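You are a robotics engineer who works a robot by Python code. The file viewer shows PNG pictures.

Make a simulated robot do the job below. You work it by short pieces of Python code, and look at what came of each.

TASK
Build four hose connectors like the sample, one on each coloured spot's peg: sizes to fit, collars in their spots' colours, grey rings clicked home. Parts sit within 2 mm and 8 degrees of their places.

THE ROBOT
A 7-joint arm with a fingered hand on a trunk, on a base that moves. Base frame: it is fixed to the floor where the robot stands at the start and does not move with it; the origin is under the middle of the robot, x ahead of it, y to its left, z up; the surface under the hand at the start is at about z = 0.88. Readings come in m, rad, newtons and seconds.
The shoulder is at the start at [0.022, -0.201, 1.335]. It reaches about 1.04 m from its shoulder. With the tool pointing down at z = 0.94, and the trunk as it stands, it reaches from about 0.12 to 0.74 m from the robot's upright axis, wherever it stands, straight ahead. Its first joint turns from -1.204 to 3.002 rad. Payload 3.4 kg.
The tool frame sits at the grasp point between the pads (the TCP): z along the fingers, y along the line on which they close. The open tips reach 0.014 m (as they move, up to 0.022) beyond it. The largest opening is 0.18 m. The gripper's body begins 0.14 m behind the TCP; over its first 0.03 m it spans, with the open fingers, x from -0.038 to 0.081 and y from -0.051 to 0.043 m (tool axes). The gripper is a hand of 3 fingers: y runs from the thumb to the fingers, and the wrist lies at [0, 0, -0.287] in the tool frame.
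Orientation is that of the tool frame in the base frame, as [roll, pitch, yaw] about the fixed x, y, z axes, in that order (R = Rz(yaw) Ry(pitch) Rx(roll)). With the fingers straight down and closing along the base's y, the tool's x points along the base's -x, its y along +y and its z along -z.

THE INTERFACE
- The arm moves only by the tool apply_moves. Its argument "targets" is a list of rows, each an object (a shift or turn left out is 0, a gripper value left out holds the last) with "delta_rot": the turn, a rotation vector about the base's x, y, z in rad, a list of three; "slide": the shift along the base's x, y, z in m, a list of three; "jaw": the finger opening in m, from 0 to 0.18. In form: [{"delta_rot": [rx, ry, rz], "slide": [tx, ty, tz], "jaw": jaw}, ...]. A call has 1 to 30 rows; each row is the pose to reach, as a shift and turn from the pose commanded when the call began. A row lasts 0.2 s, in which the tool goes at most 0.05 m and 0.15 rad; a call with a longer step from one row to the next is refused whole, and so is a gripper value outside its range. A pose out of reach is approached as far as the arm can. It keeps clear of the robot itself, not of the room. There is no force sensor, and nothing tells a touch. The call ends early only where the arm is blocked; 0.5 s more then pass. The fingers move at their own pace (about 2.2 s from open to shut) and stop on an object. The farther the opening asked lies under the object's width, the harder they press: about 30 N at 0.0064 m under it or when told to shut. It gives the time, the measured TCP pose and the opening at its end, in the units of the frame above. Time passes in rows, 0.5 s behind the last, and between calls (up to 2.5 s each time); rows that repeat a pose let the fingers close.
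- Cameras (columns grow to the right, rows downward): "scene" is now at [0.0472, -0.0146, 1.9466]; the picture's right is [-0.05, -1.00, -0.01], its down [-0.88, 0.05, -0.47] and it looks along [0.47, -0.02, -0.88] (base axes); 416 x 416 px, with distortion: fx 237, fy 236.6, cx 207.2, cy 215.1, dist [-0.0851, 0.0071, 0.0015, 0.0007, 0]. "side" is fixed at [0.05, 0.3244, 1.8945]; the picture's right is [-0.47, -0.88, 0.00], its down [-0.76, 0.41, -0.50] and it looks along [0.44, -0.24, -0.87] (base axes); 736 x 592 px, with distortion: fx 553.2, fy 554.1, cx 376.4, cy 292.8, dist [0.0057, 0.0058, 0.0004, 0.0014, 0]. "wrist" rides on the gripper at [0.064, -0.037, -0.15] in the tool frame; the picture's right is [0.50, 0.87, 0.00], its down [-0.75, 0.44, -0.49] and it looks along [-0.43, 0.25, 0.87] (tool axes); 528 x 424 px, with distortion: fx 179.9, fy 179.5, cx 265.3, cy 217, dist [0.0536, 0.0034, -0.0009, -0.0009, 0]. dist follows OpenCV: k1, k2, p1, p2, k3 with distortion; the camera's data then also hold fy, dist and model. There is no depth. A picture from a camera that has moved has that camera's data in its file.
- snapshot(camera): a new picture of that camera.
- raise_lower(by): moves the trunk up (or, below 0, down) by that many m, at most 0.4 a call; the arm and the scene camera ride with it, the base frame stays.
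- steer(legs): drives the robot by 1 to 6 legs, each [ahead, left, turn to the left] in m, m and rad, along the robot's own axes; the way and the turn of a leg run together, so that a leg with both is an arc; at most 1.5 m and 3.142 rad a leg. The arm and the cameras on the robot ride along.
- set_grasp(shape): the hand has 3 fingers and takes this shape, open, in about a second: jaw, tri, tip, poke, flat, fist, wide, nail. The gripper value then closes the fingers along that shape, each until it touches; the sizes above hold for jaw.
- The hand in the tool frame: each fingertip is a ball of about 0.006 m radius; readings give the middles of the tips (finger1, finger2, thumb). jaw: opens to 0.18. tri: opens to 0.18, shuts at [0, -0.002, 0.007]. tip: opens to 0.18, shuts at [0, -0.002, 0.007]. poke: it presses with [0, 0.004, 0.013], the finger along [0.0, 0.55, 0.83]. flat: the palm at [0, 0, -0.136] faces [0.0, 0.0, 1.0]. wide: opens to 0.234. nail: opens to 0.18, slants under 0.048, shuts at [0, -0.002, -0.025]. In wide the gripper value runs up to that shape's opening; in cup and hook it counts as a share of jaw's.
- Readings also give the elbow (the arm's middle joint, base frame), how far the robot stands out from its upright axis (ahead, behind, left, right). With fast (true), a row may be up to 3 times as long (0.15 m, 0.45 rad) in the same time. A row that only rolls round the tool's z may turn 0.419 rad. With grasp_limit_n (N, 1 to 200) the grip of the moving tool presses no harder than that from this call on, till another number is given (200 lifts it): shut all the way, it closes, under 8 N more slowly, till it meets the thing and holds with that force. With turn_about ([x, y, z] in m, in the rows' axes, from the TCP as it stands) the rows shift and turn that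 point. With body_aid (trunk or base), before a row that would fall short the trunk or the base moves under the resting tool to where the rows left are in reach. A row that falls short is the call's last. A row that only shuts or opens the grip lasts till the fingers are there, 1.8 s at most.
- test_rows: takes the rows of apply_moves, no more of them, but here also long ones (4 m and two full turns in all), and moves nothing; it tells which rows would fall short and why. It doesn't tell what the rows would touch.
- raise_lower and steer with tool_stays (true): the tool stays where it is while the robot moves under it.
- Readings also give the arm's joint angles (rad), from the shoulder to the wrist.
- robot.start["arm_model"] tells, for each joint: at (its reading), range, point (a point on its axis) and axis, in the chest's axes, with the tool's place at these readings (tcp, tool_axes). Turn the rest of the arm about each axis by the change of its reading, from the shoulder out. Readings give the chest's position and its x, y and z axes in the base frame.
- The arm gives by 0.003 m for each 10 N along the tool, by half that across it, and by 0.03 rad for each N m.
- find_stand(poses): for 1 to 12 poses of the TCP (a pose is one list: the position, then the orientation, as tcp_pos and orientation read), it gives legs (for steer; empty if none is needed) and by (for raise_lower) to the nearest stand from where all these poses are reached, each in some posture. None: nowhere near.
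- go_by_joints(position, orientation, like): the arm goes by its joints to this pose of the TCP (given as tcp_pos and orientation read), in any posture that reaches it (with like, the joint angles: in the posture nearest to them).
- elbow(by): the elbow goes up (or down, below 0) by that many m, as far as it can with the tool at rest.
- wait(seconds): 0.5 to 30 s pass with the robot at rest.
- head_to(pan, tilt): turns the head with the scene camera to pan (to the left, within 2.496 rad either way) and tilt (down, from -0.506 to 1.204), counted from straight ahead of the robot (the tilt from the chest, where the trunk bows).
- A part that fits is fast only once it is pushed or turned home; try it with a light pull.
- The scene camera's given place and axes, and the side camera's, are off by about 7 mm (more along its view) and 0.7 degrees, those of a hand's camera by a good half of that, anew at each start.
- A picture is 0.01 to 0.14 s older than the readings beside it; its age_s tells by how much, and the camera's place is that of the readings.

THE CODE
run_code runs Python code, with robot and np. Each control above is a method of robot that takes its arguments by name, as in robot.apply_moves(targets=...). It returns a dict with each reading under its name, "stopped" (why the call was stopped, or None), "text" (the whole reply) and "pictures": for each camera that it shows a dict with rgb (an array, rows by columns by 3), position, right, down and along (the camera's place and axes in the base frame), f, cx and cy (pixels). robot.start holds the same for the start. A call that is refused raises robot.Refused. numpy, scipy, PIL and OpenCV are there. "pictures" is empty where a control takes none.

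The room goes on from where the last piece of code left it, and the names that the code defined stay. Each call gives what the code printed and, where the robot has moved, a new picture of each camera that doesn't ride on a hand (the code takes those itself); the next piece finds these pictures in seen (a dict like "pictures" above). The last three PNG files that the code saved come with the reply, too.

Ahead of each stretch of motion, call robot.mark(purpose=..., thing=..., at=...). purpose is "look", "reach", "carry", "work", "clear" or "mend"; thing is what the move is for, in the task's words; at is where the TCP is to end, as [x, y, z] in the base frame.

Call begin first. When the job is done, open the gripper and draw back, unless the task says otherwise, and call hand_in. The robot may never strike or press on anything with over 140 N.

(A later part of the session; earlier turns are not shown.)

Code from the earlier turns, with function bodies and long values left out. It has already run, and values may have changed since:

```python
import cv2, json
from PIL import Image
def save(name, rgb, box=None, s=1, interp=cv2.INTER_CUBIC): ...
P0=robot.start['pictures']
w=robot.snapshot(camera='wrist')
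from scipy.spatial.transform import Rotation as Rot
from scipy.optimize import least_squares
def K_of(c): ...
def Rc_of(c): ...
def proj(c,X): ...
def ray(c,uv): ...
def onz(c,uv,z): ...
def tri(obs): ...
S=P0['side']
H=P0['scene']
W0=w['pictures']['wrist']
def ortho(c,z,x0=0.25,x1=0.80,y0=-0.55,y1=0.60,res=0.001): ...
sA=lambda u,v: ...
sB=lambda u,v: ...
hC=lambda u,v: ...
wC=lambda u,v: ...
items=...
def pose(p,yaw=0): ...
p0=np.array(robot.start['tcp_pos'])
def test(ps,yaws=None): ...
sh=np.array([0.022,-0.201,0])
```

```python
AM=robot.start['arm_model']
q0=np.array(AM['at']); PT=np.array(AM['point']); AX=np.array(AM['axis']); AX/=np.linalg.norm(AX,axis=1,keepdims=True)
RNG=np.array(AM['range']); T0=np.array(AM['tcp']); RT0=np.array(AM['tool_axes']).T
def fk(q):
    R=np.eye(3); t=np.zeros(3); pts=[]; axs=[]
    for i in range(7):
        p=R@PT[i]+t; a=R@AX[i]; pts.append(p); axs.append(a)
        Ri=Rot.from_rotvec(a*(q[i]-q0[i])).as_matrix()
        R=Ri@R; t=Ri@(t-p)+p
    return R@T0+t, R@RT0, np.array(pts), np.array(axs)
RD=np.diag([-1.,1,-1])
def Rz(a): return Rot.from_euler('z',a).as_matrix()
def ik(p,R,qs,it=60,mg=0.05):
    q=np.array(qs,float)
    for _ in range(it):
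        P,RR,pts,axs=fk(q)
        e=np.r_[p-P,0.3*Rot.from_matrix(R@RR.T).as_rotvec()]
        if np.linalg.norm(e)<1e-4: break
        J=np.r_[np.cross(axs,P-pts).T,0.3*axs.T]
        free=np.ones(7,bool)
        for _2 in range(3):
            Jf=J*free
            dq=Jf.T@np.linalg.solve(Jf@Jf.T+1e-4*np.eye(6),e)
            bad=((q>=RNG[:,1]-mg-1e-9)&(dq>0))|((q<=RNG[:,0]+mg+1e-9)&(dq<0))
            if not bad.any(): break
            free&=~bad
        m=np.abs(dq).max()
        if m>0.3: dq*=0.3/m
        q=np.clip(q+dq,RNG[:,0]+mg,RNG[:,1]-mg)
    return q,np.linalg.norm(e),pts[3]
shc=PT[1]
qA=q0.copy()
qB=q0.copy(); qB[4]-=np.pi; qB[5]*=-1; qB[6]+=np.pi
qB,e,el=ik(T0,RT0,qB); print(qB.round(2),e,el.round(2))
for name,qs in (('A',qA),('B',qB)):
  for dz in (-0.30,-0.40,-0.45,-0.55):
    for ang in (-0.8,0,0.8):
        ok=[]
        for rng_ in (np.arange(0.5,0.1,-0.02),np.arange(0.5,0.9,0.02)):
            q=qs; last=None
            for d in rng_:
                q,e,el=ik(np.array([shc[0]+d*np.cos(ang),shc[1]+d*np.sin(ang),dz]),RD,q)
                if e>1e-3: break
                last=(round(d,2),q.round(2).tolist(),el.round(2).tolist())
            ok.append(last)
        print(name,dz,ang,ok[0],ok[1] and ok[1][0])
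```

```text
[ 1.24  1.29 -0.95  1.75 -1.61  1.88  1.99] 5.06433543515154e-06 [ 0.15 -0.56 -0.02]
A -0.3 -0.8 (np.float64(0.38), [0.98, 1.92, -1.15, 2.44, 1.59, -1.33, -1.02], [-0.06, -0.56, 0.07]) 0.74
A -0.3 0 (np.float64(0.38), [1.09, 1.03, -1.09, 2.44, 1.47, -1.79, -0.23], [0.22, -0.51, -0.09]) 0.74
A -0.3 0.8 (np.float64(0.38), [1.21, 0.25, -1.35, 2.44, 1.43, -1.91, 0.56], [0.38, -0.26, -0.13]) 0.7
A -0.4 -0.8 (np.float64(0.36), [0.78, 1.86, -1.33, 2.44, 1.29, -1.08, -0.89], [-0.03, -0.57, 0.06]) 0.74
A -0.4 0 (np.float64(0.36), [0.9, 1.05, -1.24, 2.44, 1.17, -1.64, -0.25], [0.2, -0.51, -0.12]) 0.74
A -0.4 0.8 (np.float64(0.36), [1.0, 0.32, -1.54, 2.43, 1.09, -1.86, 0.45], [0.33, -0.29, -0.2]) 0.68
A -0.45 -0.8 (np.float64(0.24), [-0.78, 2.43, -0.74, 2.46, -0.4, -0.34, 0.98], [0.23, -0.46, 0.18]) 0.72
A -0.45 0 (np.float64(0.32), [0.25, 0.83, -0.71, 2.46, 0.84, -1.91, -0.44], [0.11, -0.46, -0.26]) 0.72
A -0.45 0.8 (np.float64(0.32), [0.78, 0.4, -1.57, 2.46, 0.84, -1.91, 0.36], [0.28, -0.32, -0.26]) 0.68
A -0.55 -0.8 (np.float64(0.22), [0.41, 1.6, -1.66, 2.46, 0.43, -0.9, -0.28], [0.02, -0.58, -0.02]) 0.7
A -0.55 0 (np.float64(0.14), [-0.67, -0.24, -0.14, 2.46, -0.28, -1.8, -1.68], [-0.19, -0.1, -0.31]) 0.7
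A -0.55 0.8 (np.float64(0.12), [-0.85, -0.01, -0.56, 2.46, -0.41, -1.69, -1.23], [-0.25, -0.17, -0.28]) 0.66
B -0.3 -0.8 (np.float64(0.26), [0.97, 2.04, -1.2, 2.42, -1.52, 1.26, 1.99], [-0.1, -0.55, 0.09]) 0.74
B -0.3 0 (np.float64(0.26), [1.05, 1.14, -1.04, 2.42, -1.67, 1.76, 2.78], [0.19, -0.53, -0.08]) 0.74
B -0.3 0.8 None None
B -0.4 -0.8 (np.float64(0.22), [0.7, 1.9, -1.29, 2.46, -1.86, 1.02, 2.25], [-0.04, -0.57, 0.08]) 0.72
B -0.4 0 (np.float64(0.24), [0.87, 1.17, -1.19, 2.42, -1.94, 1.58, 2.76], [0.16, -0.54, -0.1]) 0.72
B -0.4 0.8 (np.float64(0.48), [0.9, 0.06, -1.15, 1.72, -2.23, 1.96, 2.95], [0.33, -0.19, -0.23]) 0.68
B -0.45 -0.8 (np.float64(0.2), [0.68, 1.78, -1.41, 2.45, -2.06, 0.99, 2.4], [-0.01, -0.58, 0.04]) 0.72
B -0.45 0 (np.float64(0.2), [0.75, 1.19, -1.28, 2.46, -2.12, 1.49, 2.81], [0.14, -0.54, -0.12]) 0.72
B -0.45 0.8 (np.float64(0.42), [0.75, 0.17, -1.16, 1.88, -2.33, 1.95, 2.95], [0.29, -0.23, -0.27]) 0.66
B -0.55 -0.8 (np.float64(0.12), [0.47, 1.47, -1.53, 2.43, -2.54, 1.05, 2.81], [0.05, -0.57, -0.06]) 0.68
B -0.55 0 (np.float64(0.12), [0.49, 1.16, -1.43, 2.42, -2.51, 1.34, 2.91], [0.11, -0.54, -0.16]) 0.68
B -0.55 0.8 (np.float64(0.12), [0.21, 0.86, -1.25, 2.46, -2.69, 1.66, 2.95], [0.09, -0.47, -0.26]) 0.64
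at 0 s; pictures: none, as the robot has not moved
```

```python
parts={
'bodyL1':(sA(117,708),0.942),'bodyS1':(sA(252,872),0.938),'bodyS2':(sA(710,1086),0.938),'bodyL2':(sA(750,460),0.945),
'colY':(sA(146,411),0.89),'colG':(sA(813,310),0.89),'colB':(sA(645,648),0.893),'colR':(sA(791,642),0.893),'colGL':(sA(924,562),0.893),'colRS':(sB(126,502),0.893),
'oL1':(sA(953,248),0.882),'oL2':(sA(945,844),0.882),'oS1':(sA(1083,999),0.898),'oS2':(sB(204,976),0.898),
'gS1':(sA(1063,143),0.90),'gL1':(sB(531,307),0.90),'gL2':(sB(925,305),0.90),'gS2':(sB(1064,579),0.90),
'fL1':(sB(173,150),0.905),'fS1':(sB(712,89),0.905),'fS2':(sB(297,435),0.908),'fL2':(sB(682,507),0.905),
'pegR':(sA(1030,948),0.896),'pegY':(sB(145,911),0.896),'pegB':(sB(332,836),0.896),'pegG':(sB(513,763),0.896)}
POS={k:onz(S,[uv],z)[0] for k,(uv,z) in parts.items()}
for k,v in POS.items(): print(k,v.round(3))
def chk(base,names,yaw,dzt=0.0,zs=(0.895,1.03)):
    bx,by,th=base
    out=[]
    for n in names:
        s=n
        for z in (zs if not n.startswith('peg') else (0.93,1.04)):
            p=Rz(-th)@(np.r_[POS[n][:2],z]-[bx+0.009,by-0.007,1.337+dzt])
            qs=np.array([1.05,1.14,-1.04,1.9,-1.67,1.76,2.78-(yaw-th)])
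            q,e,el=ik(p,Rz(yaw-th)@RD,qs,it=150)
            mg=np.minimum(q-RNG[:,0],RNG[:,1]-q)
            s+=' | e%.3f j%d mg%.2f q4 %.2f elz %.2f'%(e,mg.argmin()+1,mg.min(),q[3],el[2]+1.337+dzt)
        print(s)
left=['bodyL1','bodyS1','bodyS2','bodyL2','colY','colG','colB','colR','oL1','oL2','oS1','oS2','pegR','pegY','pegB','pegG']
print('stand L0'); chk((0.0,0.34,0),left,np.radians(145))
print('stand L30'); chk((0.0,0.47,np.radians(30)),left,np.radians(145))
right=['gS1','gL1','gL2','gS2','fL1','fS1','fS2','fL2','pegR','pegY','pegB','pegG','bodyS2','oL1','oS1','oS2']
print('stand R'); chk((0.0,0.0,0),right,np.radians(145))
```

```text
bodyL1 [0.627 0.48  0.942]
bodyS1 [0.521 0.451 0.938]
bodyS2 [0.334 0.308 0.938]
bodyL2 [0.608 0.159 0.945]
colY [0.821 0.422 0.89 ]
colG [0.711 0.078 0.89 ]
colB [0.563 0.244 0.893]
colR [0.532 0.178 0.893]
colGL [0.541 0.098 0.893]
colRS [ 0.523 -0.061  0.893]
oL1 [ 0.717 -0.012  0.882]
oL2 [0.404 0.157 0.882]
oS1 [0.302 0.139 0.898]
oS2 [0.283 0.042 0.898]
gS1 [ 0.741 -0.096  0.9  ]
gL1 [ 0.522 -0.319  0.9  ]
gL2 [ 0.42  -0.511  0.9  ]
gS2 [ 0.254 -0.457  0.9  ]
fL1 [ 0.706 -0.202  0.905]
fS1 [ 0.596 -0.502  0.905]
fS2 [ 0.509 -0.156  0.908]
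fL2 [ 0.378 -0.309  0.905]
pegR [0.335 0.149 0.896]
pegY [0.324 0.049 0.896]
pegB [ 0.314 -0.05   0.896]
pegG [ 0.304 -0.15   0.896]
stand L0
bodyL1 | e0.000 j2 mg0.27 q4 0.63 elz 1.22 | e0.000 j6 mg0.31 q4 0.76 elz 1.28
bodyS1 | e0.000 j6 mg0.39 q4 1.25 elz 1.18 | e0.000 j6 mg0.20 q4 1.33 elz 1.25
bodyS2 | e0.000 j6 mg0.30 q4 2.07 elz 1.15 | e0.000 j6 mg0.11 q4 2.15 elz 1.21
bodyL2 | e0.000 j6 mg0.45 q4 1.26 elz 1.20 | e0.000 j6 mg0.23 q4 1.34 elz 1.25
colY | e0.098 j5 mg0.05 q4 0.38 elz 1.27 | e0.087 j5 mg0.05 q4 0.08 elz 1.29
colG | e0.000 j6 mg0.53 q4 0.65 elz 1.23 | e0.000 j6 mg0.31 q4 0.78 elz 1.28
colB | e0.000 j6 mg0.41 q4 1.40 elz 1.19 | e0.000 j6 mg0.20 q4 1.48 elz 1.24
colR | e0.000 j6 mg0.43 q4 1.56 elz 1.19 | e0.000 j6 mg0.20 q4 1.63 elz 1.24
oL1 | e0.000 j4 mg0.43 q4 0.46 elz 1.24 | e0.000 j6 mg0.34 q4 0.63 elz 1.29
oL2 | e0.000 j6 mg0.44 q4 1.98 elz 1.20 | e0.000 j6 mg0.21 q4 2.07 elz 1.24
oS1 | e0.000 j4 mg0.24 q4 2.28 elz 1.21 | e0.000 j4 mg0.14 q4 2.37 elz 1.26
oS2 | e0.000 j4 mg0.24 q4 2.27 elz 1.29 | e0.000 j4 mg0.14 q4 2.37 elz 1.33
pegR | e0.000 j4 mg0.29 q4 2.22 elz 1.22 | e0.000 j6 mg0.22 q4 2.28 elz 1.25
pegY | e0.000 j4 mg0.30 q4 2.21 elz 1.28 | e0.000 j4 mg0.25 q4 2.27 elz 1.31
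pegB | e0.000 j4 mg0.41 q4 2.11 elz 1.34 | e0.000 j4 mg0.35 q4 2.17 elz 1.37
pegG | e0.000 j4 mg0.58 q4 1.93 elz 1.38 | e0.000 j4 mg0.52 q4 1.99 elz 1.40
stand L30
bodyL1 | e0.000 j6 mg0.50 q4 1.44 elz 1.21 | e0.000 j6 mg0.26 q4 1.52 elz 1.26
bodyS1 | e0.000 j6 mg0.52 q4 1.83 elz 1.22 | e0.000 j6 mg0.27 q4 1.91 elz 1.26
bodyS2 | e0.000 j4 mg0.08 q4 2.43 elz 1.33 | e0.021 j4 mg0.05 q4 2.46 elz 1.38
bodyL2 | e0.000 j6 mg0.87 q4 1.54 elz 1.33 | e0.000 j6 mg0.57 q4 1.62 elz 1.36
colY | e0.000 j4 mg0.38 q4 0.42 elz 1.24 | e0.000 j6 mg0.34 q4 0.59 elz 1.30
colG | e0.000 j6 mg0.74 q4 1.00 elz 1.29 | e0.000 j6 mg0.45 q4 1.10 elz 1.32
colB | e0.000 j4 mg0.76 q4 1.75 elz 1.32 | e0.000 j6 mg0.52 q4 1.84 elz 1.35
colR | e0.000 j4 mg0.71 q4 1.81 elz 1.36 | e0.000 j4 mg0.62 q4 1.90 elz 1.40
oL1 | e0.000 j4 mg0.70 q4 0.73 elz 1.28 | e0.000 j6 mg0.45 q4 0.85 elz 1.32
oL2 | e0.000 j4 mg0.37 q4 2.14 elz 1.43 | e0.000 j4 mg0.27 q4 2.25 elz 1.47
oS1 | e0.000 j4 mg0.17 q4 2.35 elz 1.48 | e0.000 j4 mg0.05 q4 2.46 elz 1.49
oS2 | e0.000 j2 mg0.32 q4 2.17 elz 1.51 | e0.035 j2 mg0.05 q4 2.25 elz 1.48
pegR | e0.000 j4 mg0.18 q4 2.33 elz 1.48 | e0.000 j4 mg0.11 q4 2.41 elz 1.49
pegY | e0.000 j2 mg0.26 q4 2.16 elz 1.50 | e0.005 j2 mg0.05 q4 2.22 elz 1.40
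pegB | e0.000 j2 mg0.17 q4 1.93 elz 1.48 | e0.020 j2 mg0.05 q4 2.02 elz 1.61
pegG | e0.000 j2 mg0.14 q4 1.65 elz 1.44 | e0.000 j2 mg0.05 q4 1.78 elz 1.58
stand R
gS1 | e0.000 j4 mg0.20 q4 0.24 elz 1.25 | e0.000 j6 mg0.36 q4 0.48 elz 1.30
gL1 | e0.000 j6 mg0.52 q4 1.54 elz 1.22 | e0.000 j6 mg0.27 q4 1.62 elz 1.26
gL2 | e0.000 j6 mg0.76 q4 1.56 elz 1.30 | e0.000 j6 mg0.47 q4 1.65 elz 1.33
gS2 | e0.000 j4 mg0.44 q4 2.07 elz 1.39 | e0.000 j4 mg0.34 q4 2.17 elz 1.43
fL1 | e0.000 j6 mg0.51 q4 0.71 elz 1.22 | e0.000 j6 mg0.30 q4 0.83 elz 1.28
fS1 | e0.000 j6 mg0.56 q4 0.93 elz 1.23 | e0.000 j6 mg0.31 q4 1.03 elz 1.28
fS2 | e0.000 j6 mg0.42 q4 1.64 elz 1.19 | e0.000 j6 mg0.20 q4 1.71 elz 1.24
fL2 | e0.000 j4 mg0.51 q4 2.01 elz 1.26 | e0.000 j6 mg0.36 q4 2.09 elz 1.29
pegR | e0.000 j6 mg0.23 q4 1.75 elz 1.16 | e0.000 j6 mg0.11 q4 1.78 elz 1.22
pegY | e0.000 j6 mg0.21 q4 1.99 elz 1.15 | e0.000 j6 mg0.09 q4 2.04 elz 1.21
pegB | e0.000 j6 mg0.24 q4 2.18 elz 1.16 | e0.000 j6 mg0.10 q4 2.23 elz 1.21
pegG | e0.000 j4 mg0.21 q4 2.30 elz 1.20 | e0.000 j4 mg0.16 q4 2.35 elz 1.24
bodyS2 | e0.000 j2 mg0.08 q4 1.21 elz 1.17 | e0.000 j2 mg0.05 q4 1.29 elz 1.24
oL1 | e0.000 j4 mg0.32 q4 0.35 elz 1.24 | e0.000 j6 mg0.35 q4 0.55 elz 1.30
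oS1 | e0.000 j6 mg0.25 q4 1.81 elz 1.13 | e0.000 j6 mg0.10 q4 1.88 elz 1.21
oS2 | e0.000 j6 mg0.23 q4 2.07 elz 1.13 | e0.000 j6 mg0.08 q4 2.14 elz 1.20
at 0 s; pictures: none, as the robot has not moved
```

```python
LOG=[]   # wrist pictures with readings
ST={}
def upd(r):
    global ST
    if 'tcp_pos' in r: ST=r
    if r.get('stopped'): print('STOPPED:',r['stopped'])
    return r
def snap(tag=''):
    c=robot.snapshot(camera='wrist')['pictures']['wrist']
    c=dict(c); c['tag']=tag; c['tcp']=np.array(ST['tcp_pos']); c['ori']=np.array(ST['orientation']); c['tips']=np.array(ST['fingertips']); c['q']=np.array(ST['joint angles'])
    LOG.append(c); return c
ST=robot.start
c=dict(W0); c.update(tag='start',tcp=np.array(ST['tcp_pos']),ori=np.array(ST['orientation']),tips=np.array(ST['fingertips']),q=np.array(ST['joint angles'])); LOG.append(c)
robot.mark(purpose='reach',thing='small white body for the green spot',at=[0.334,0.308,0.93])
r=upd(robot.steer(legs=[[0.0,0.325,0.0]]))
print(r['text'])
c=snap('after steer'); save('a.png',c['rgb'],None,2)
```

```text
time_s: 2.8
tcp_pos: [0.4511, -0.0747, 1.1259]
orientation: [-3.141, -0.003, -3.137]
width: 0.1797
shape: jaw
fingertips: [[0.082, 0.0483, 0.0068], [-0.0832, 0.0473, 0.0073], [-0.0002, -0.0953, 0.0074]]
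joint angles: [1.225, 1.337, -0.946, 2.129, 1.653, -1.852, -0.792]
elbow: [0.1395, -0.2489, 1.311]
trunk travel left (down, up): [-0.441, 0.102]
robot x, y, heading: [0.0002, 0.3205, 0.006]
stands out: [0.542, 0.263, 0.246, 0.647]
chest position: [0.0039, 0.3239, 1.3352]
chest axes: [[1.0, 0.0044, -0.0079], [-0.0044, 1.0, -0.0003], [0.0079, 0.0003, 1.0]]
head pan, tilt: [-0.051, 1.08]
at 3 s; pictures: scene, side, a.png
```

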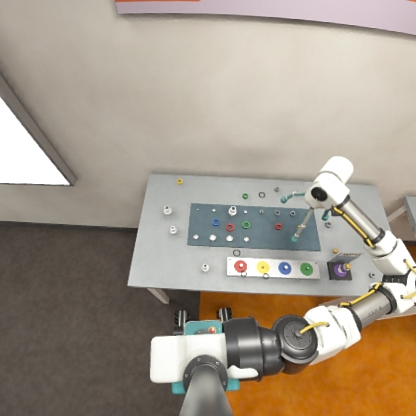

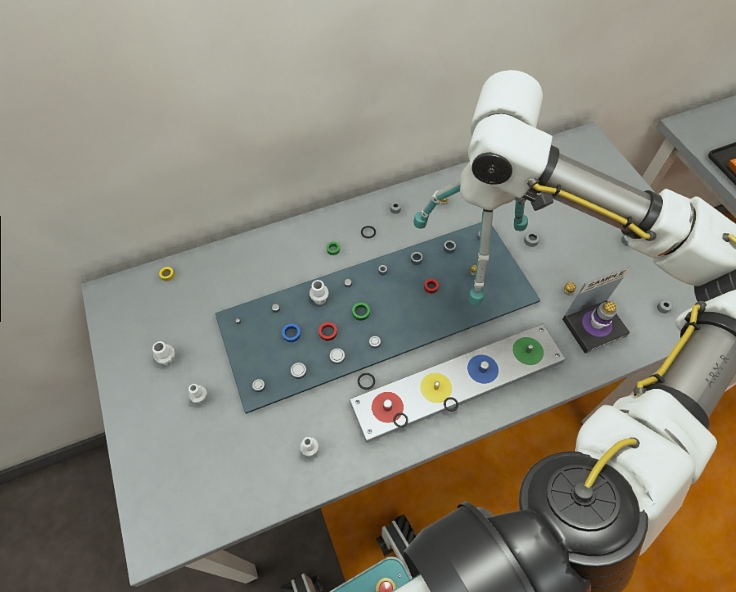

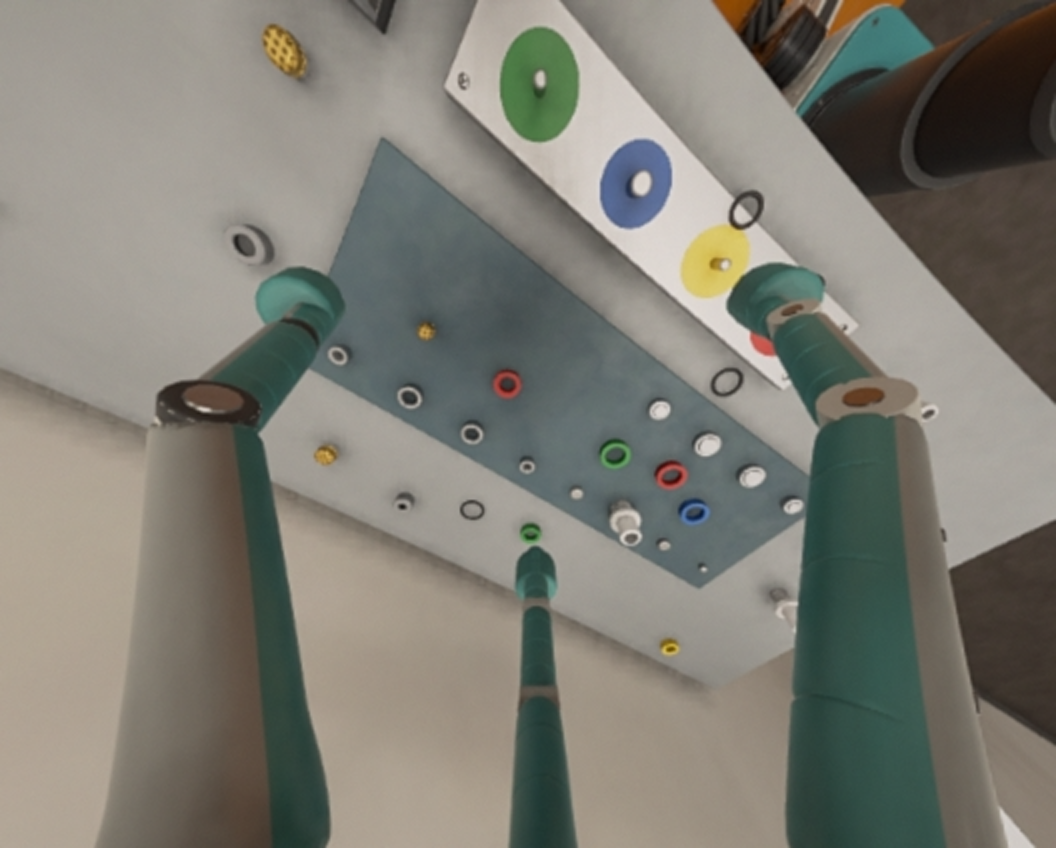

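```python
def Rtool(yaw): return Rz(yaw)@RD
def chest(): return np.array(ST['chest position']), np.array(ST['chest axes']).T
def ikw(p,R,qs,**k):
    c,A=chest(); return ik(A.T@(np.array(p)-c),A.T@R,qs,**k)
YAW=np.radians(145)
tgt=np.array([0.35,0.29,1.10])
q,e,el=ikw(tgt,Rtool(YAW),[1.2,0.8,-1.2,2.1,-1.67,1.76,0.6],it=200,mg=0.15); print(q.round(2),e,el.round(2))
if e<1e-3:
    try:
        r=upd(robot.go_by_joints(position=list(tgt),orientation=list(Rot.from_matrix(Rtool(YAW)).as_euler('xyz')),like=list(q)))
        print(r['text']); c=snap('above S2'); save('a.png',c['rgb'],None,2)
    except robot.Refused as ex: print('refused',ex)
```

```text
[ 1.4   0.58 -1.22  2.09 -1.58  1.86  0.54] 9.551075793067473e-07 [ 0.35 -0.38 -0.05]
time_s: 8.8
tcp_pos: [0.3501, 0.2896, 1.0996]
orientation: [3.139, 0.004, -0.609]
width: 0.1797
shape: jaw
fingertips: [[0.082, 0.0483, 0.0068], [-0.0832, 0.0473, 0.0073], [-0.0002, -0.0953, 0.0074]]
joint angles: [1.412, 0.562, -1.237, 2.094, -1.571, 1.848, 0.55]
elbow: [0.3623, -0.0565, 1.2877]
trunk travel left (down, up): [-0.441, 0.102]
robot x, y, heading: [-0.0023, 0.3204, 0.004]
stands out: [0.458, 0.262, 0.246, 0.453]
chest position: [0.0043, 0.3256, 1.3368]
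chest axes: [[1.0, 0.0043, -0.0086], [-0.0044, 1.0, -0.0025], [0.0086, 0.0025, 1.0]]
head pan, tilt: [-0.051, 1.08]
at 9 s; pictures: scene, side, a.png
```

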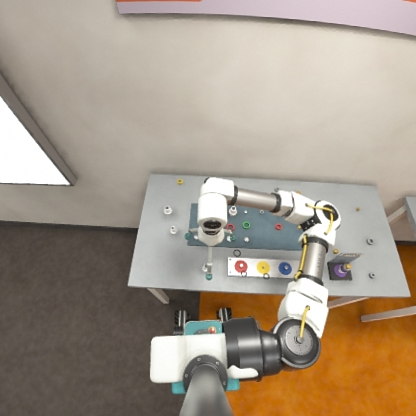

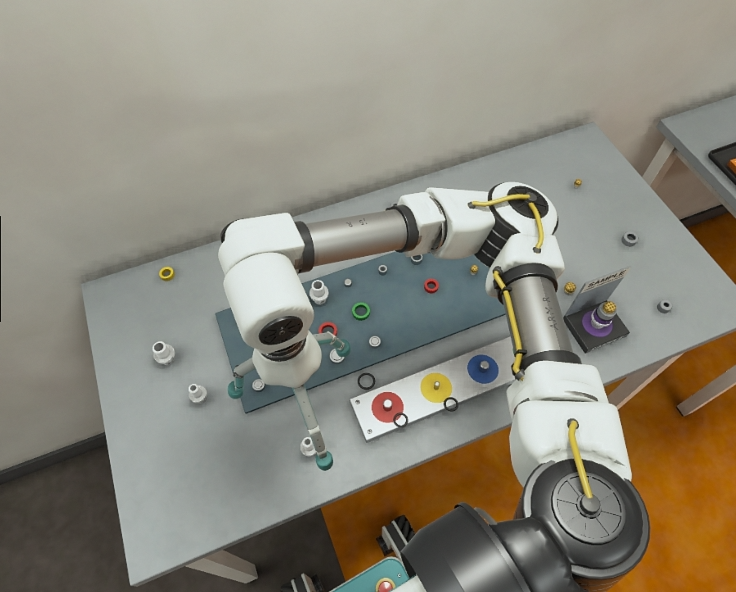

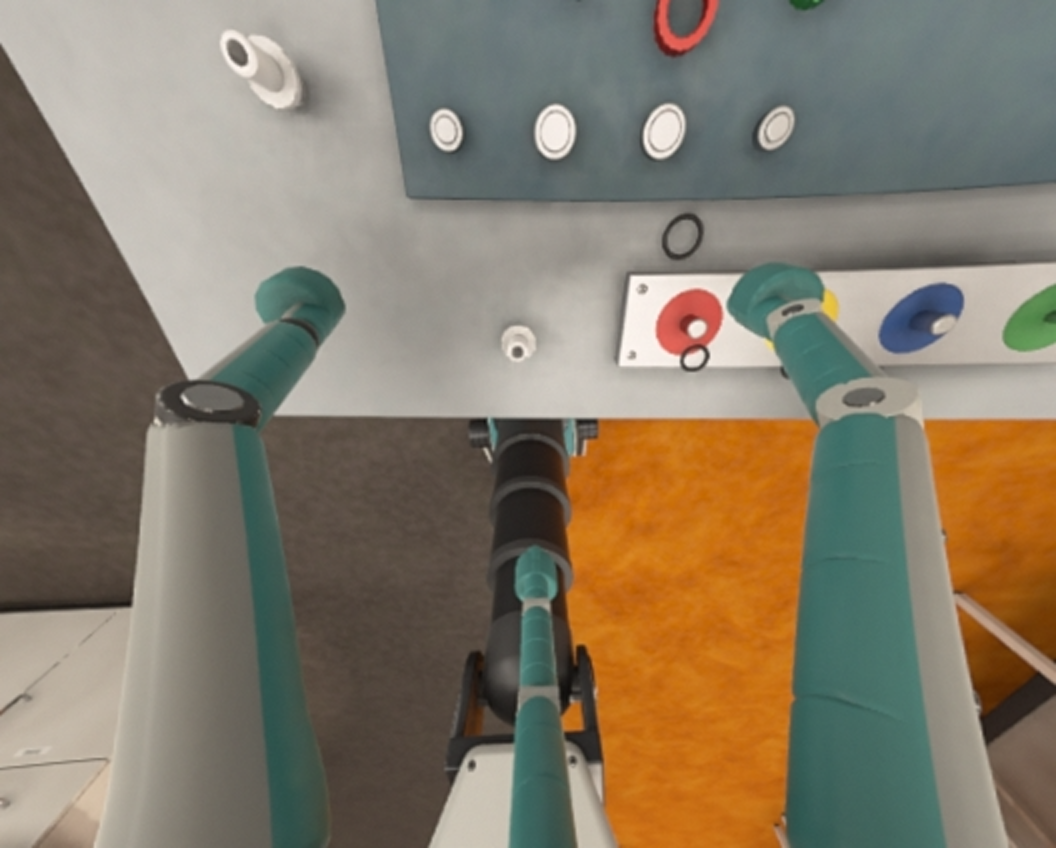

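```python
S2=seen['side']
def mark_pts(c,X,box,s,name=None,col=(255,0,0),rgb=None):
    im=(c['rgb'] if rgb is None else rgb)[box[1]:box[3],box[0]:box[2]]
    im=cv2.resize(im,None,fx=s,fy=s,interpolation=cv2.INTER_CUBIC).copy()
    if len(X):
        uv=(proj(c,X)-box[:2]+.5)*s-.5
        for u,v in uv: cv2.circle(im,(int(round(u)),int(round(v))),1 if len(X)>12 else 3,col,-1)
    if name: Image.fromarray(im).save(name)
    return im
def Rt(c): return Rot.from_euler('xyz',c['ori']).as_matrix()
def tipsw(c): return c['tcp']+c['tips']@Rt(c).T
c=LOG[-1]
ims=[mark_pts(c,tipsw(c),b,5) for b in [(100,120,190,220),(225,255,315,355),(350,120,440,220)]]
Image.fromarray(np.hstack(ims)).save('a.png')
mark_pts(S2,tipsw(c),(215,320,365,480),6,'b.png')
mark_pts(S,tipsw(LOG[0]),(555,80,705,240),6,'c.png')
for c in LOG:
    print(((c['position']-c['tcp'])@Rt(c)).round(4), (Rt(c).T@Rc_of(c)).round(3).tolist())
```

```text
[ 0.0634 -0.0366 -0.1519] [[0.499, -0.753, -0.428], [0.867, 0.434, 0.247], [-0.001, -0.495, 0.869]]
[ 0.0654 -0.0368 -0.1508] [[0.501, -0.753, -0.426], [0.866, 0.436, 0.246], [0.001, -0.492, 0.871]]
[ 0.0627 -0.0387 -0.151 ] [[0.5, -0.754, -0.426], [0.866, 0.436, 0.245], [0.001, -0.492, 0.871]]
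at 9 s; pictures: a.png, b.png, c.png
```

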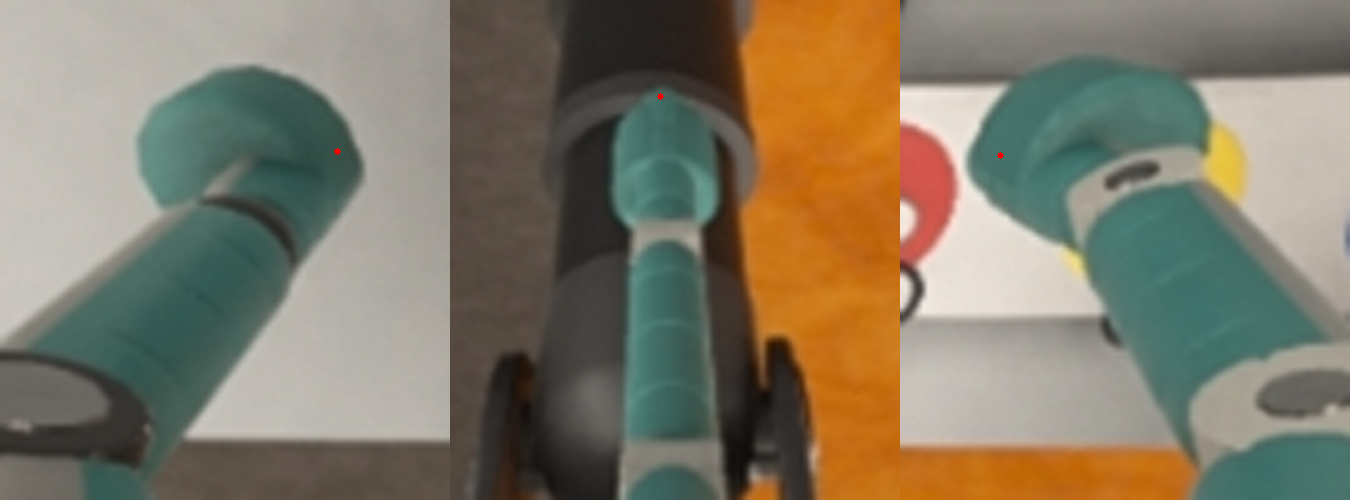

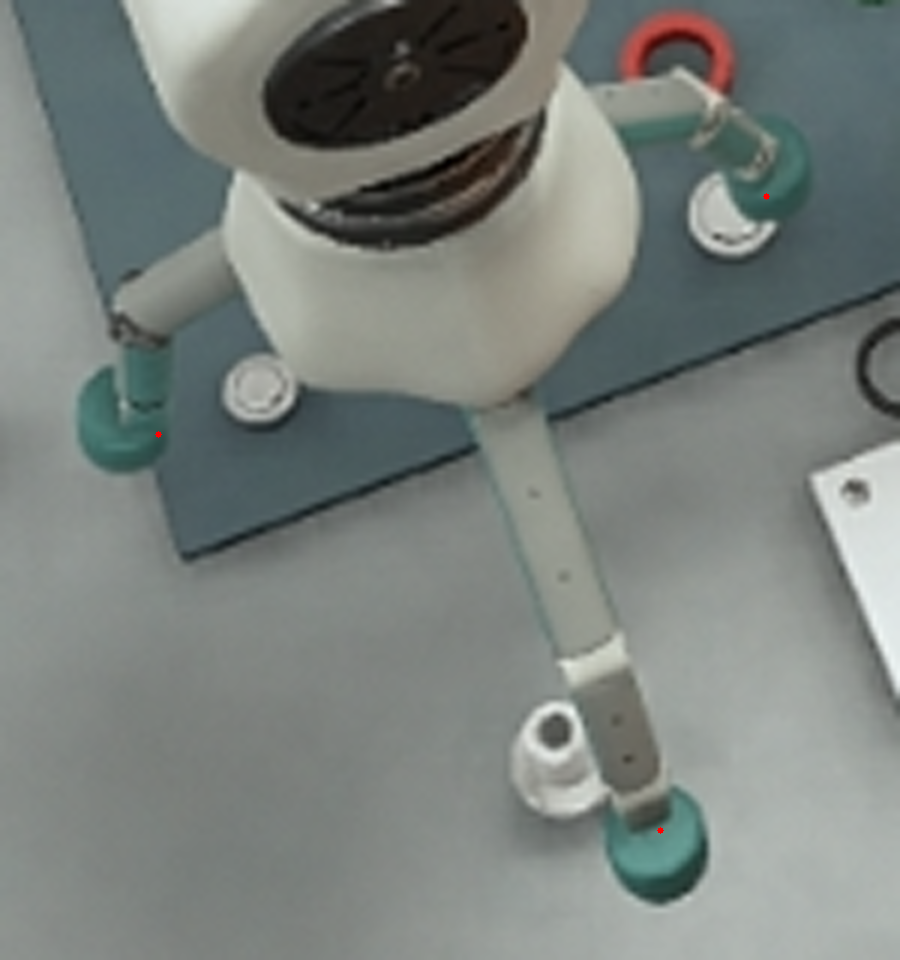

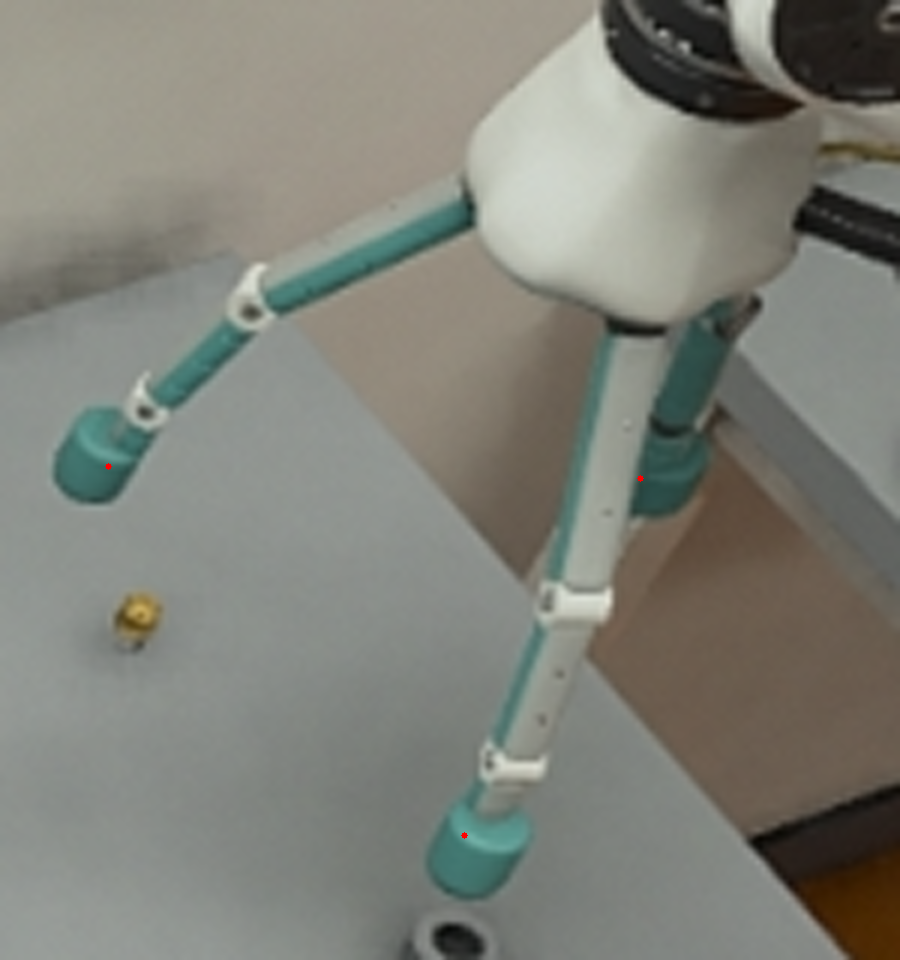

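```python
from scipy.ndimage import map_coordinates, gaussian_filter1d
def samp(c,X,order=3):
    if 'lin' not in c:
        from scipy.ndimage import spline_filter
        c['lin']=[spline_filter(c['rgb'][:,:,k].astype(float),3) for k in range(3)]
    uv=proj(c,X.reshape(-1,3))
    v=np.stack([map_coordinates(c['lin'][k],[uv[:,1],uv[:,0]],order=3,prefilter=False,mode='nearest') for k in range(3)],-1)
    h,w_=c['rgb'].shape[:2]
    ok=(uv[:,0]>1)&(uv[:,0]<w_-2)&(uv[:,1]>1)&(uv[:,1]<h-2)
    return v.reshape(X.shape[:-1]+(3,)), ok.reshape(X.shape[:-1])
def circ(X,r,n=72):
    a=np.arange(n)*2*np.pi/n
    return np.array(X)+r*np.c_[np.cos(a),np.sin(a),0*a]
LUM=np.array([1,1,1])/3
def fitcirc(c,X,r,vec=LUM,mode='edge',dr=0.004,fixr=False,angs=None,n=72,iters=3,thr=0.3):
    """vec: colour direction that RISES going outward (edge); mode 'dark' = dark line"""
    X=np.array(X,float); a=np.arange(n)*2*np.pi/n if angs is None else np.radians(angs)
    U=np.c_[np.cos(a),np.sin(a),0*a]
    pix=np.linalg.norm(X-c['position'])/c['f']
    for it in range(iters):
        d=max(dr*(0.6**it),1.5*pix); ts=np.linspace(-d,d,41)
        v,ok=samp(c,X+(r+ts)[None,:,None]*U[:,None,:]); g=v@np.array(vec,float)
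        if mode=='edge': s=np.gradient(g,axis=1)
        else: s=-(g-np.minimum(g[:,:1],g[:,-1:]))
        s=gaussian_filter1d(s,max(0.3*pix/(ts[1]-ts[0]),0.5),axis=1,mode='nearest')
        i=s[:,1:-1].argmax(1)+1; j=np.arange(len(a)); m=s[j,i]
        den=s[j,i-1]-2*m+s[j,i+1]; off=np.where(den<0,0.5*(s[j,i-1]-s[j,i+1])/np.where(den<0,den,-1),0)
        t=ts[i]+np.clip(off,-1,1)*(ts[1]-ts[0])
        good=ok.all(1)&(i>1)&(i<39)&(m>thr*np.percentile(m,75))&(m>0)
        if good.sum()<8: return None
        Pp=(X+(r+t)[:,None]*U)[good][:,:2]
        f=lambda p:(np.linalg.norm(Pp-p[:2],axis=1)-(r if fixr else p[2]))/pix
        o=least_squares(f,np.r_[X[:2],r],loss='cauchy',f_scale=0.25,x_scale=pix)
        X[:2]=o.x[:2]; r=r if fixr else o.x[2]
    res=f(o.x); inl=np.abs(res)<0.5
    return dict(X=X,r=r,frac=inl.sum()/len(a),rms=float(np.sqrt(np.mean(res[inl]**2))) if inl.any() else 9,uv=proj(c,X)[0],pts=np.c_[Pp,np.full(len(Pp),X[2])])
# feature: side-camera guess, radius, colour direction, mode
FEAT={'pegR':(POS['pegR'],0.030,(0,.5,.5),'edge'),'pegY':(POS['pegY'],0.030,(0,0,1),'edge'),'pegB':(POS['pegB'],0.030,(1,0,0),'edge'),'pegG':(POS['pegG'],0.030,(.5,0,.5),'edge'),
'oL1':(POS['oL1'],0.015,LUM,'dark'),'oL2':(POS['oL2'],0.015,LUM,'dark'),'oS1':(POS['oS1'],0.012,LUM,'dark'),'oS2':(POS['oS2'],0.012,LUM,'dark')}
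for i,(uv,r_) in enumerate([(sA(513,860),0.012),(sA(673,799),0.015),(sA(828,741),0.015),(sA(979,685),0.012)]):
    FEAT['disc%d'%i]=(onz(S,[uv],0.889)[0],r_,-LUM,'edge')
S=dict(S)
for k,(X,r_,vec,mode) in FEAT.items():
    o=fitcirc(S,X,r_,vec,mode); print(k,o['X'].round(4),round(o['r'],4),round(o['frac'],2),round(o['rms'],2))
ims=[]
for c in LOG[1:3]:
    ims.append(mark_pts(c,np.vstack([circ(X,r_,24) for X,r_,_,_ in FEAT.values()]),(200,0,528,300),2))
Image.fromarray(np.hstack(ims)).save('a.png')
```

```text
pegR [0.3348 0.1487 0.896 ] 0.0297 0.97 0.12
pegY [0.3244 0.0492 0.896 ] 0.0299 0.92 0.13
pegB [ 0.3143 -0.0501  0.896 ] 0.0298 1.0 0.14
pegG [ 0.3041 -0.1496  0.896 ] 0.0299 1.0 0.12
oL1 [ 0.7168 -0.012   0.882 ] 0.015 1.0 0.08
oL2 [0.4034 0.1575 0.882 ] 0.0151 1.0 0.14
oS1 [0.3013 0.1397 0.898 ] 0.0114 0.71 0.16
oS2 [0.2834 0.0424 0.898 ] 0.0115 0.65 0.14
disc0 [0.4928 0.3446 0.889 ] 0.0115 1.0 0.11
disc1 [0.4845 0.2644 0.889 ] 0.015 1.0 0.09
disc2 [0.4762 0.1843 0.889 ] 0.015 1.0 0.12
disc3 [0.4681 0.1044 0.889 ] 0.0114 1.0 0.1
at 9 s; pictures: a.png
```

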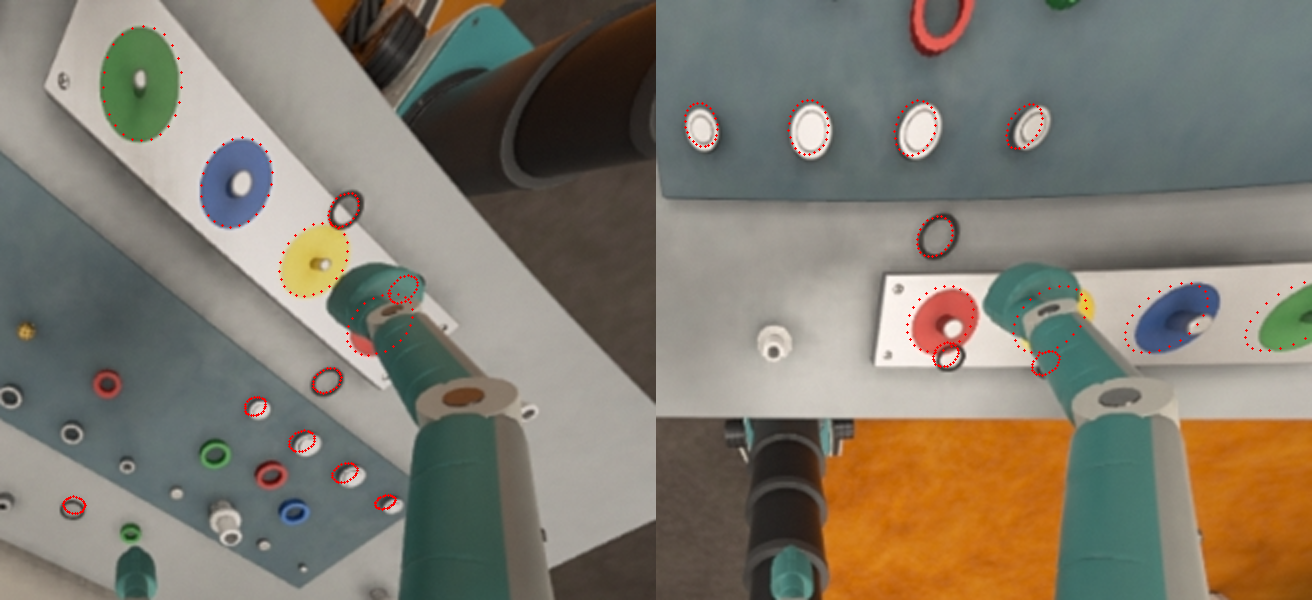

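```python
OBS=[]  # (camera key, feature, uv)
def addobs(key,c,name,uv=None,X=None,minfrac=0.45,**kw):
    X0,r_,vec,mode=FEAT[name]
    if X is None: X=onz(c,[uv],X0[2])[0]
    o=fitcirc(c,X,r_,vec,mode,**kw)
    if o and o['frac']>=minfrac:
        OBS.append((key,name,o['uv'])); return round(o['r']*1000,1),round(o['frac'],2),round(o['rms'],2)
for k in FEAT: addobs('S',S,k,X=FEAT[k][0])
G={0:{'pegR':(996,465),'oL1':(657,589),'oS1':(1028,438),'oS2':(987,385)},
1:{'pegG':(540,84),'pegB':(636,183),'pegY':(715,261),'oS2':(746,209),'oL2':(727,381),'oL1':(472,510),'disc3':(659,409),'disc2':(707,444),'disc1':(752,476),'disc0':(793,505)},
2:{'pegR':(689,321),'pegB':(921,317),'oL2':(682,235),'oS1':(695,357),'disc0':(446,130),'disc1':(555,131),'disc2':(664,131),'disc3':(776,128)}}
for i,g in G.items():
    for k,uv in g.items(): print(i,k,addobs(i,LOG[i],k,uv=wC(*uv)))
# mat corners by hand
for k,X in {'mFR':(0.618,-0.268,0.883),'mNR':(0.392,-0.245,0.883),'mFL':(0.68,0.365,0.883),'mNL':(0.455,0.385,0.883)}.items(): FEAT[k]=(np.array(X),0,None,None)
OBS+=[('S','mFR',np.array(sB(353,241))),('S','mNR',np.array(sB(559,563))),('S','mFL',np.array(sA(343,574))),('S','mNL',np.array(sA(463,969))),
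(0,'mFR',np.array(wC(553,480))),(0,'mNR',np.array(wC(681,340))),(1,'mNR',np.array(wC(382,138))),(1,'mFL',np.array(wC(701,588))),(2,'mNL',np.array(wC(407,197)))]
def corr(c,d):
    """d: shift (camera axes) and turn (camera axes)"""
    o=dict(c); R=Rc_of(c); o['position']=c['position']+R@d[:3]; R=R@Rot.from_rotvec(d[3:]).as_matrix()
    o['right'],o['down'],o['along']=R.T; return o
CAL={'w':np.zeros(6),'S':np.zeros(6)}; PE={}; MAP={k:v[0].copy() for k,v in FEAT.items()}
def BA(sp=0.0007,sr=0.002,verbose=True):
    names=sorted({o[1] for o in OBS}); keys=sorted({o[0] for o in OBS if o[0]!='S'})
    by={k:[(names.index(o[1]),o[2],0.5 if o[1][0]=='m' else 0.2) for o in OBS if o[0]==k] for k in keys+['S']}
    x0=np.r_[CAL['w'],CAL['S'],np.concatenate([PE.get(k,np.zeros(6)) for k in keys]),np.concatenate([MAP[n] for n in names])]
    def un(x): return x[:6],x[6:12],x[12:12+6*len(keys)].reshape(-1,6),x[12+6*len(keys):].reshape(-1,3)
    def f(x,full=False):
        cw,cs,pe,P=un(x); out=[]
        for k in keys+['S']:
            c=corr(S,cs) if k=='S' else corr(corr(LOG[k],pe[keys.index(k)]),cw)
            out.append(((proj(c,P[[b[0] for b in by[k]]])-np.array([b[1] for b in by[k]]))/np.array([b[2] for b in by[k]])[:,None]).ravel())
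        if full: return out
        D=dict(zip(names,P))
        out+=[cw/([.003]*3+[.005]*3),cs/([.007]*3+[.012]*3),(pe/([sp]*3+[sr]*3)).ravel()]
        for grp in (['pegR','pegY','pegB','pegG'],['disc0','disc1','disc2','disc3'],['oL1','oL2'],['mFR','mNR','mFL','mNL']):
            out.append(np.diff([D[g][2] for g in grp])/0.0001)
        for grp in (['pegR','pegY','pegB','pegG'],['disc0','disc1','disc2','disc3']):
            out.append(np.diff([D[g] for g in grp],2,axis=0).ravel()/0.0001)
        return np.concatenate(out)
    o=least_squares(f,x0,x_scale=0.001,loss='soft_l1',f_scale=2)
    cw,cs,pe,P=un(o.x); CAL['w']=cw; CAL['S']=cs
    for k,p in zip(keys,pe): PE[k]=p
    for n,p in zip(names,P): MAP[n]=p
    if verbose:
        sd=np.sqrt(np.diag(np.linalg.inv(o.jac.T@o.jac)))
        print('wrist',(cw*1000).round(1),'sd',(sd[:6]*1000).round(1),'side',(cs*1000).round(1))
        for k,p,res in zip(keys+['S'],list(pe)+[np.zeros(6)],f(o.x,True)): print(k,(p*1000).round(1),'rms',np.sqrt(np.mean(res**2)).round(2),len(res)//2)
        for n,p,s in zip(names,P,un(sd)[3]): print(n,p.round(4),(s*1000).round(1))
BA()
```

```text
0 pegR (np.float64(30.5), np.float64(0.89), 0.08)
0 oL1 (np.float64(15.1), np.float64(1.0), 0.07)
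0 oS1 (np.float64(11.8), np.float64(1.0), 0.07)
0 oS2 (np.float64(11.8), np.float64(1.0), 0.04)
1 pegG (np.float64(30.3), np.float64(1.0), 0.06)
1 pegB (np.float64(30.2), np.float64(1.0), 0.07)
1 pegY (np.float64(30.3), np.float64(0.85), 0.11)
1 oS2 (np.float64(11.7), np.float64(1.0), 0.07)
1 oL2 (np.float64(15.2), np.float64(1.0), 0.05)
1 oL1 (np.float64(15.2), np.float64(1.0), 0.06)
1 disc3 (np.float64(11.9), np.float64(1.0), 0.09)
1 disc2 (np.float64(15.7), np.float64(1.0), 0.14)
1 disc1 (np.float64(15.9), np.float64(1.0), 0.14)
1 disc0 (np.float64(12.1), np.float64(1.0), 0.13)
2 pegR (np.float64(30.3), np.float64(0.97), 0.11)
2 pegB (np.float64(30.5), np.float64(0.94), 0.1)
2 oL2 (np.float64(15.2), np.float64(1.0), 0.08)
2 oS1 (np.float64(12.0), np.float64(1.0), 0.07)
2 disc0 (np.float64(11.7), np.float64(1.0), 0.06)
2 disc1 (np.float64(15.2), np.float64(1.0), 0.05)
2 disc2 (np.float64(15.2), np.float64(1.0), 0.04)
2 disc3 (np.float64(11.7), np.float64(1.0), 0.07)
wrist [-0.8  0.8  1.1  6.9  0.   1.5] sd [1.4 1.8 2.6 2.4 2.3 3.1] side [-0.7  2.  -4.8  5.   0.8 -8.6]
0 [ 0.1 -0.1  0.3  1.4 -0.7 -0.2] rms 0.33 6
1 [-0.2  0.1 -0.1 -0.1  0.1  0.5] rms 0.37 12
2 [ 0.   0.1 -0.1 -0.3  0.6 -0.1] rms 0.26 9
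S [0. 0. 0. 0. 0. 0.] rms 0.37 16
disc0 [0.4886 0.3433 0.8995] [1.4 1.7 3.6]
disc1 [0.4811 0.2636 0.8995] [1.2 1.4 3.6]
disc2 [0.4735 0.1839 0.8995] [1.1 1.1 3.6]
disc3 [0.466  0.1042 0.8996] [1.  0.9 3.6]
mFL [0.6785 0.3644 0.8886] [2.4 2.3 3.6]
mFR [ 0.6195 -0.2707  0.8885] [2.  1.8 3.6]
mNL [0.453  0.3852 0.8886] [1.6 1.9 3.6]
mNR [ 0.3936 -0.2491  0.8885] [1.3 1.4 3.6]
oL1 [ 0.7214 -0.0132  0.8838] [1.9 1.5 3.7]
oL2 [0.4045 0.1553 0.8838] [0.9 0.9 3.7]
oS1 [0.3011 0.1376 0.9042] [0.8 0.8 3.6]
oS2 [0.2839 0.0401 0.9042] [0.7 0.7 3.6]
pegB [ 0.3156 -0.0523  0.9024] [0.8 0.8 3.6]
pegG [ 0.3062 -0.1519  0.9024] [1.  1.1 3.6]
pegR [0.3344 0.1469 0.9024] [0.8 0.8 3.6]
pegY [0.325  0.0473 0.9024] [0.7 0.7 3.6]
at 9 s; pictures: none, as the robot has not moved
```

```python
def cam(i):
    if i=='S': 
        return corr(S,CAL['S'])
    if i<0: i+=len(LOG)
    samp(LOG[i],np.zeros((1,3)))
    return corr(corr(LOG[i],PE.get(i,np.zeros(6))),CAL['w'])
def crop_at(c,X,half=30,s=8,pts=()):
    u,v=proj(c,X)[0]; u=int(round(u)); v=int(round(v))
    pad=cv2.copyMakeBorder(c['rgb'],300,300,300,300,cv2.BORDER_CONSTANT)
    u=int(np.clip(u,half-300,c['rgb'].shape[1]+300-half)); v=int(np.clip(v,half-300,c['rgb'].shape[0]+300-half))
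    im=cv2.resize(pad[v-half+300:v+half+300,u-half+300:u+half+300],None,fx=s,fy=s,interpolation=cv2.INTER_CUBIC)
    cols=[(255,0,0),(0,200,0),(0,0,255),(255,0,255),(255,160,0),(0,200,200)]
    for k,P in enumerate(pts):
        for a,b in (proj(c,P)-[u-half,v-half]+.5)*s-.5: cv2.circle(im,(int(round(a)),int(round(b))),1,cols[k%6],-1)
    return im
def show(ims,name='a.png'): Image.fromarray(np.hstack(ims)).save(name)
X,e=tri([(cam('S'),sA(710,1086)),(cam(2),wC(517,351)),(cam(1),wC(930,411))]); print('S2',X.round(4),e)
X1,e=tri([(cam('S'),sA(252,872)),(cam(2),wC(236,53))]); print('S1',X1.round(4),e)
X2,e=tri([(cam('S'),sA(750,460)),(cam(1),wC(630,537))]); print('L2',X2.round(4),e)
show([crop_at(cam(2),X,22,10),crop_at(cam(2),X1-[0,0,.02],22,10),crop_at(cam(1),X2-[0,0,.02],22,10)])
show([crop_at(cam('S'),X-[0,0,.02],18,12),crop_at(cam('S'),X1-[0,0,.02],18,12),crop_at(cam('S'),X2-[0,0,.02],18,12)],'b.png')
show([crop_at(cam(0),X1-[0,0,.02],22,10),crop_at(cam(0),[0.29,-0.305,0.93],30,12)[:440],crop_at(cam(2),MAP['pegB'],22,10)],'c.png')
```

```text
S2 [0.3326 0.3059 0.9401] [array([0.2, 0.6]), array([0.3, 0.8]), array([-1.2,  1. ])]
S1 [0.5193 0.45   0.9413] [array([-0., -0.]), array([0.1, 0.1])]
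L2 [0.6096 0.1589 0.9463] [array([0. , 0.1]), array([-0. ,  0.1])]
at 9 s; pictures: a.png, b.png, c.png
```

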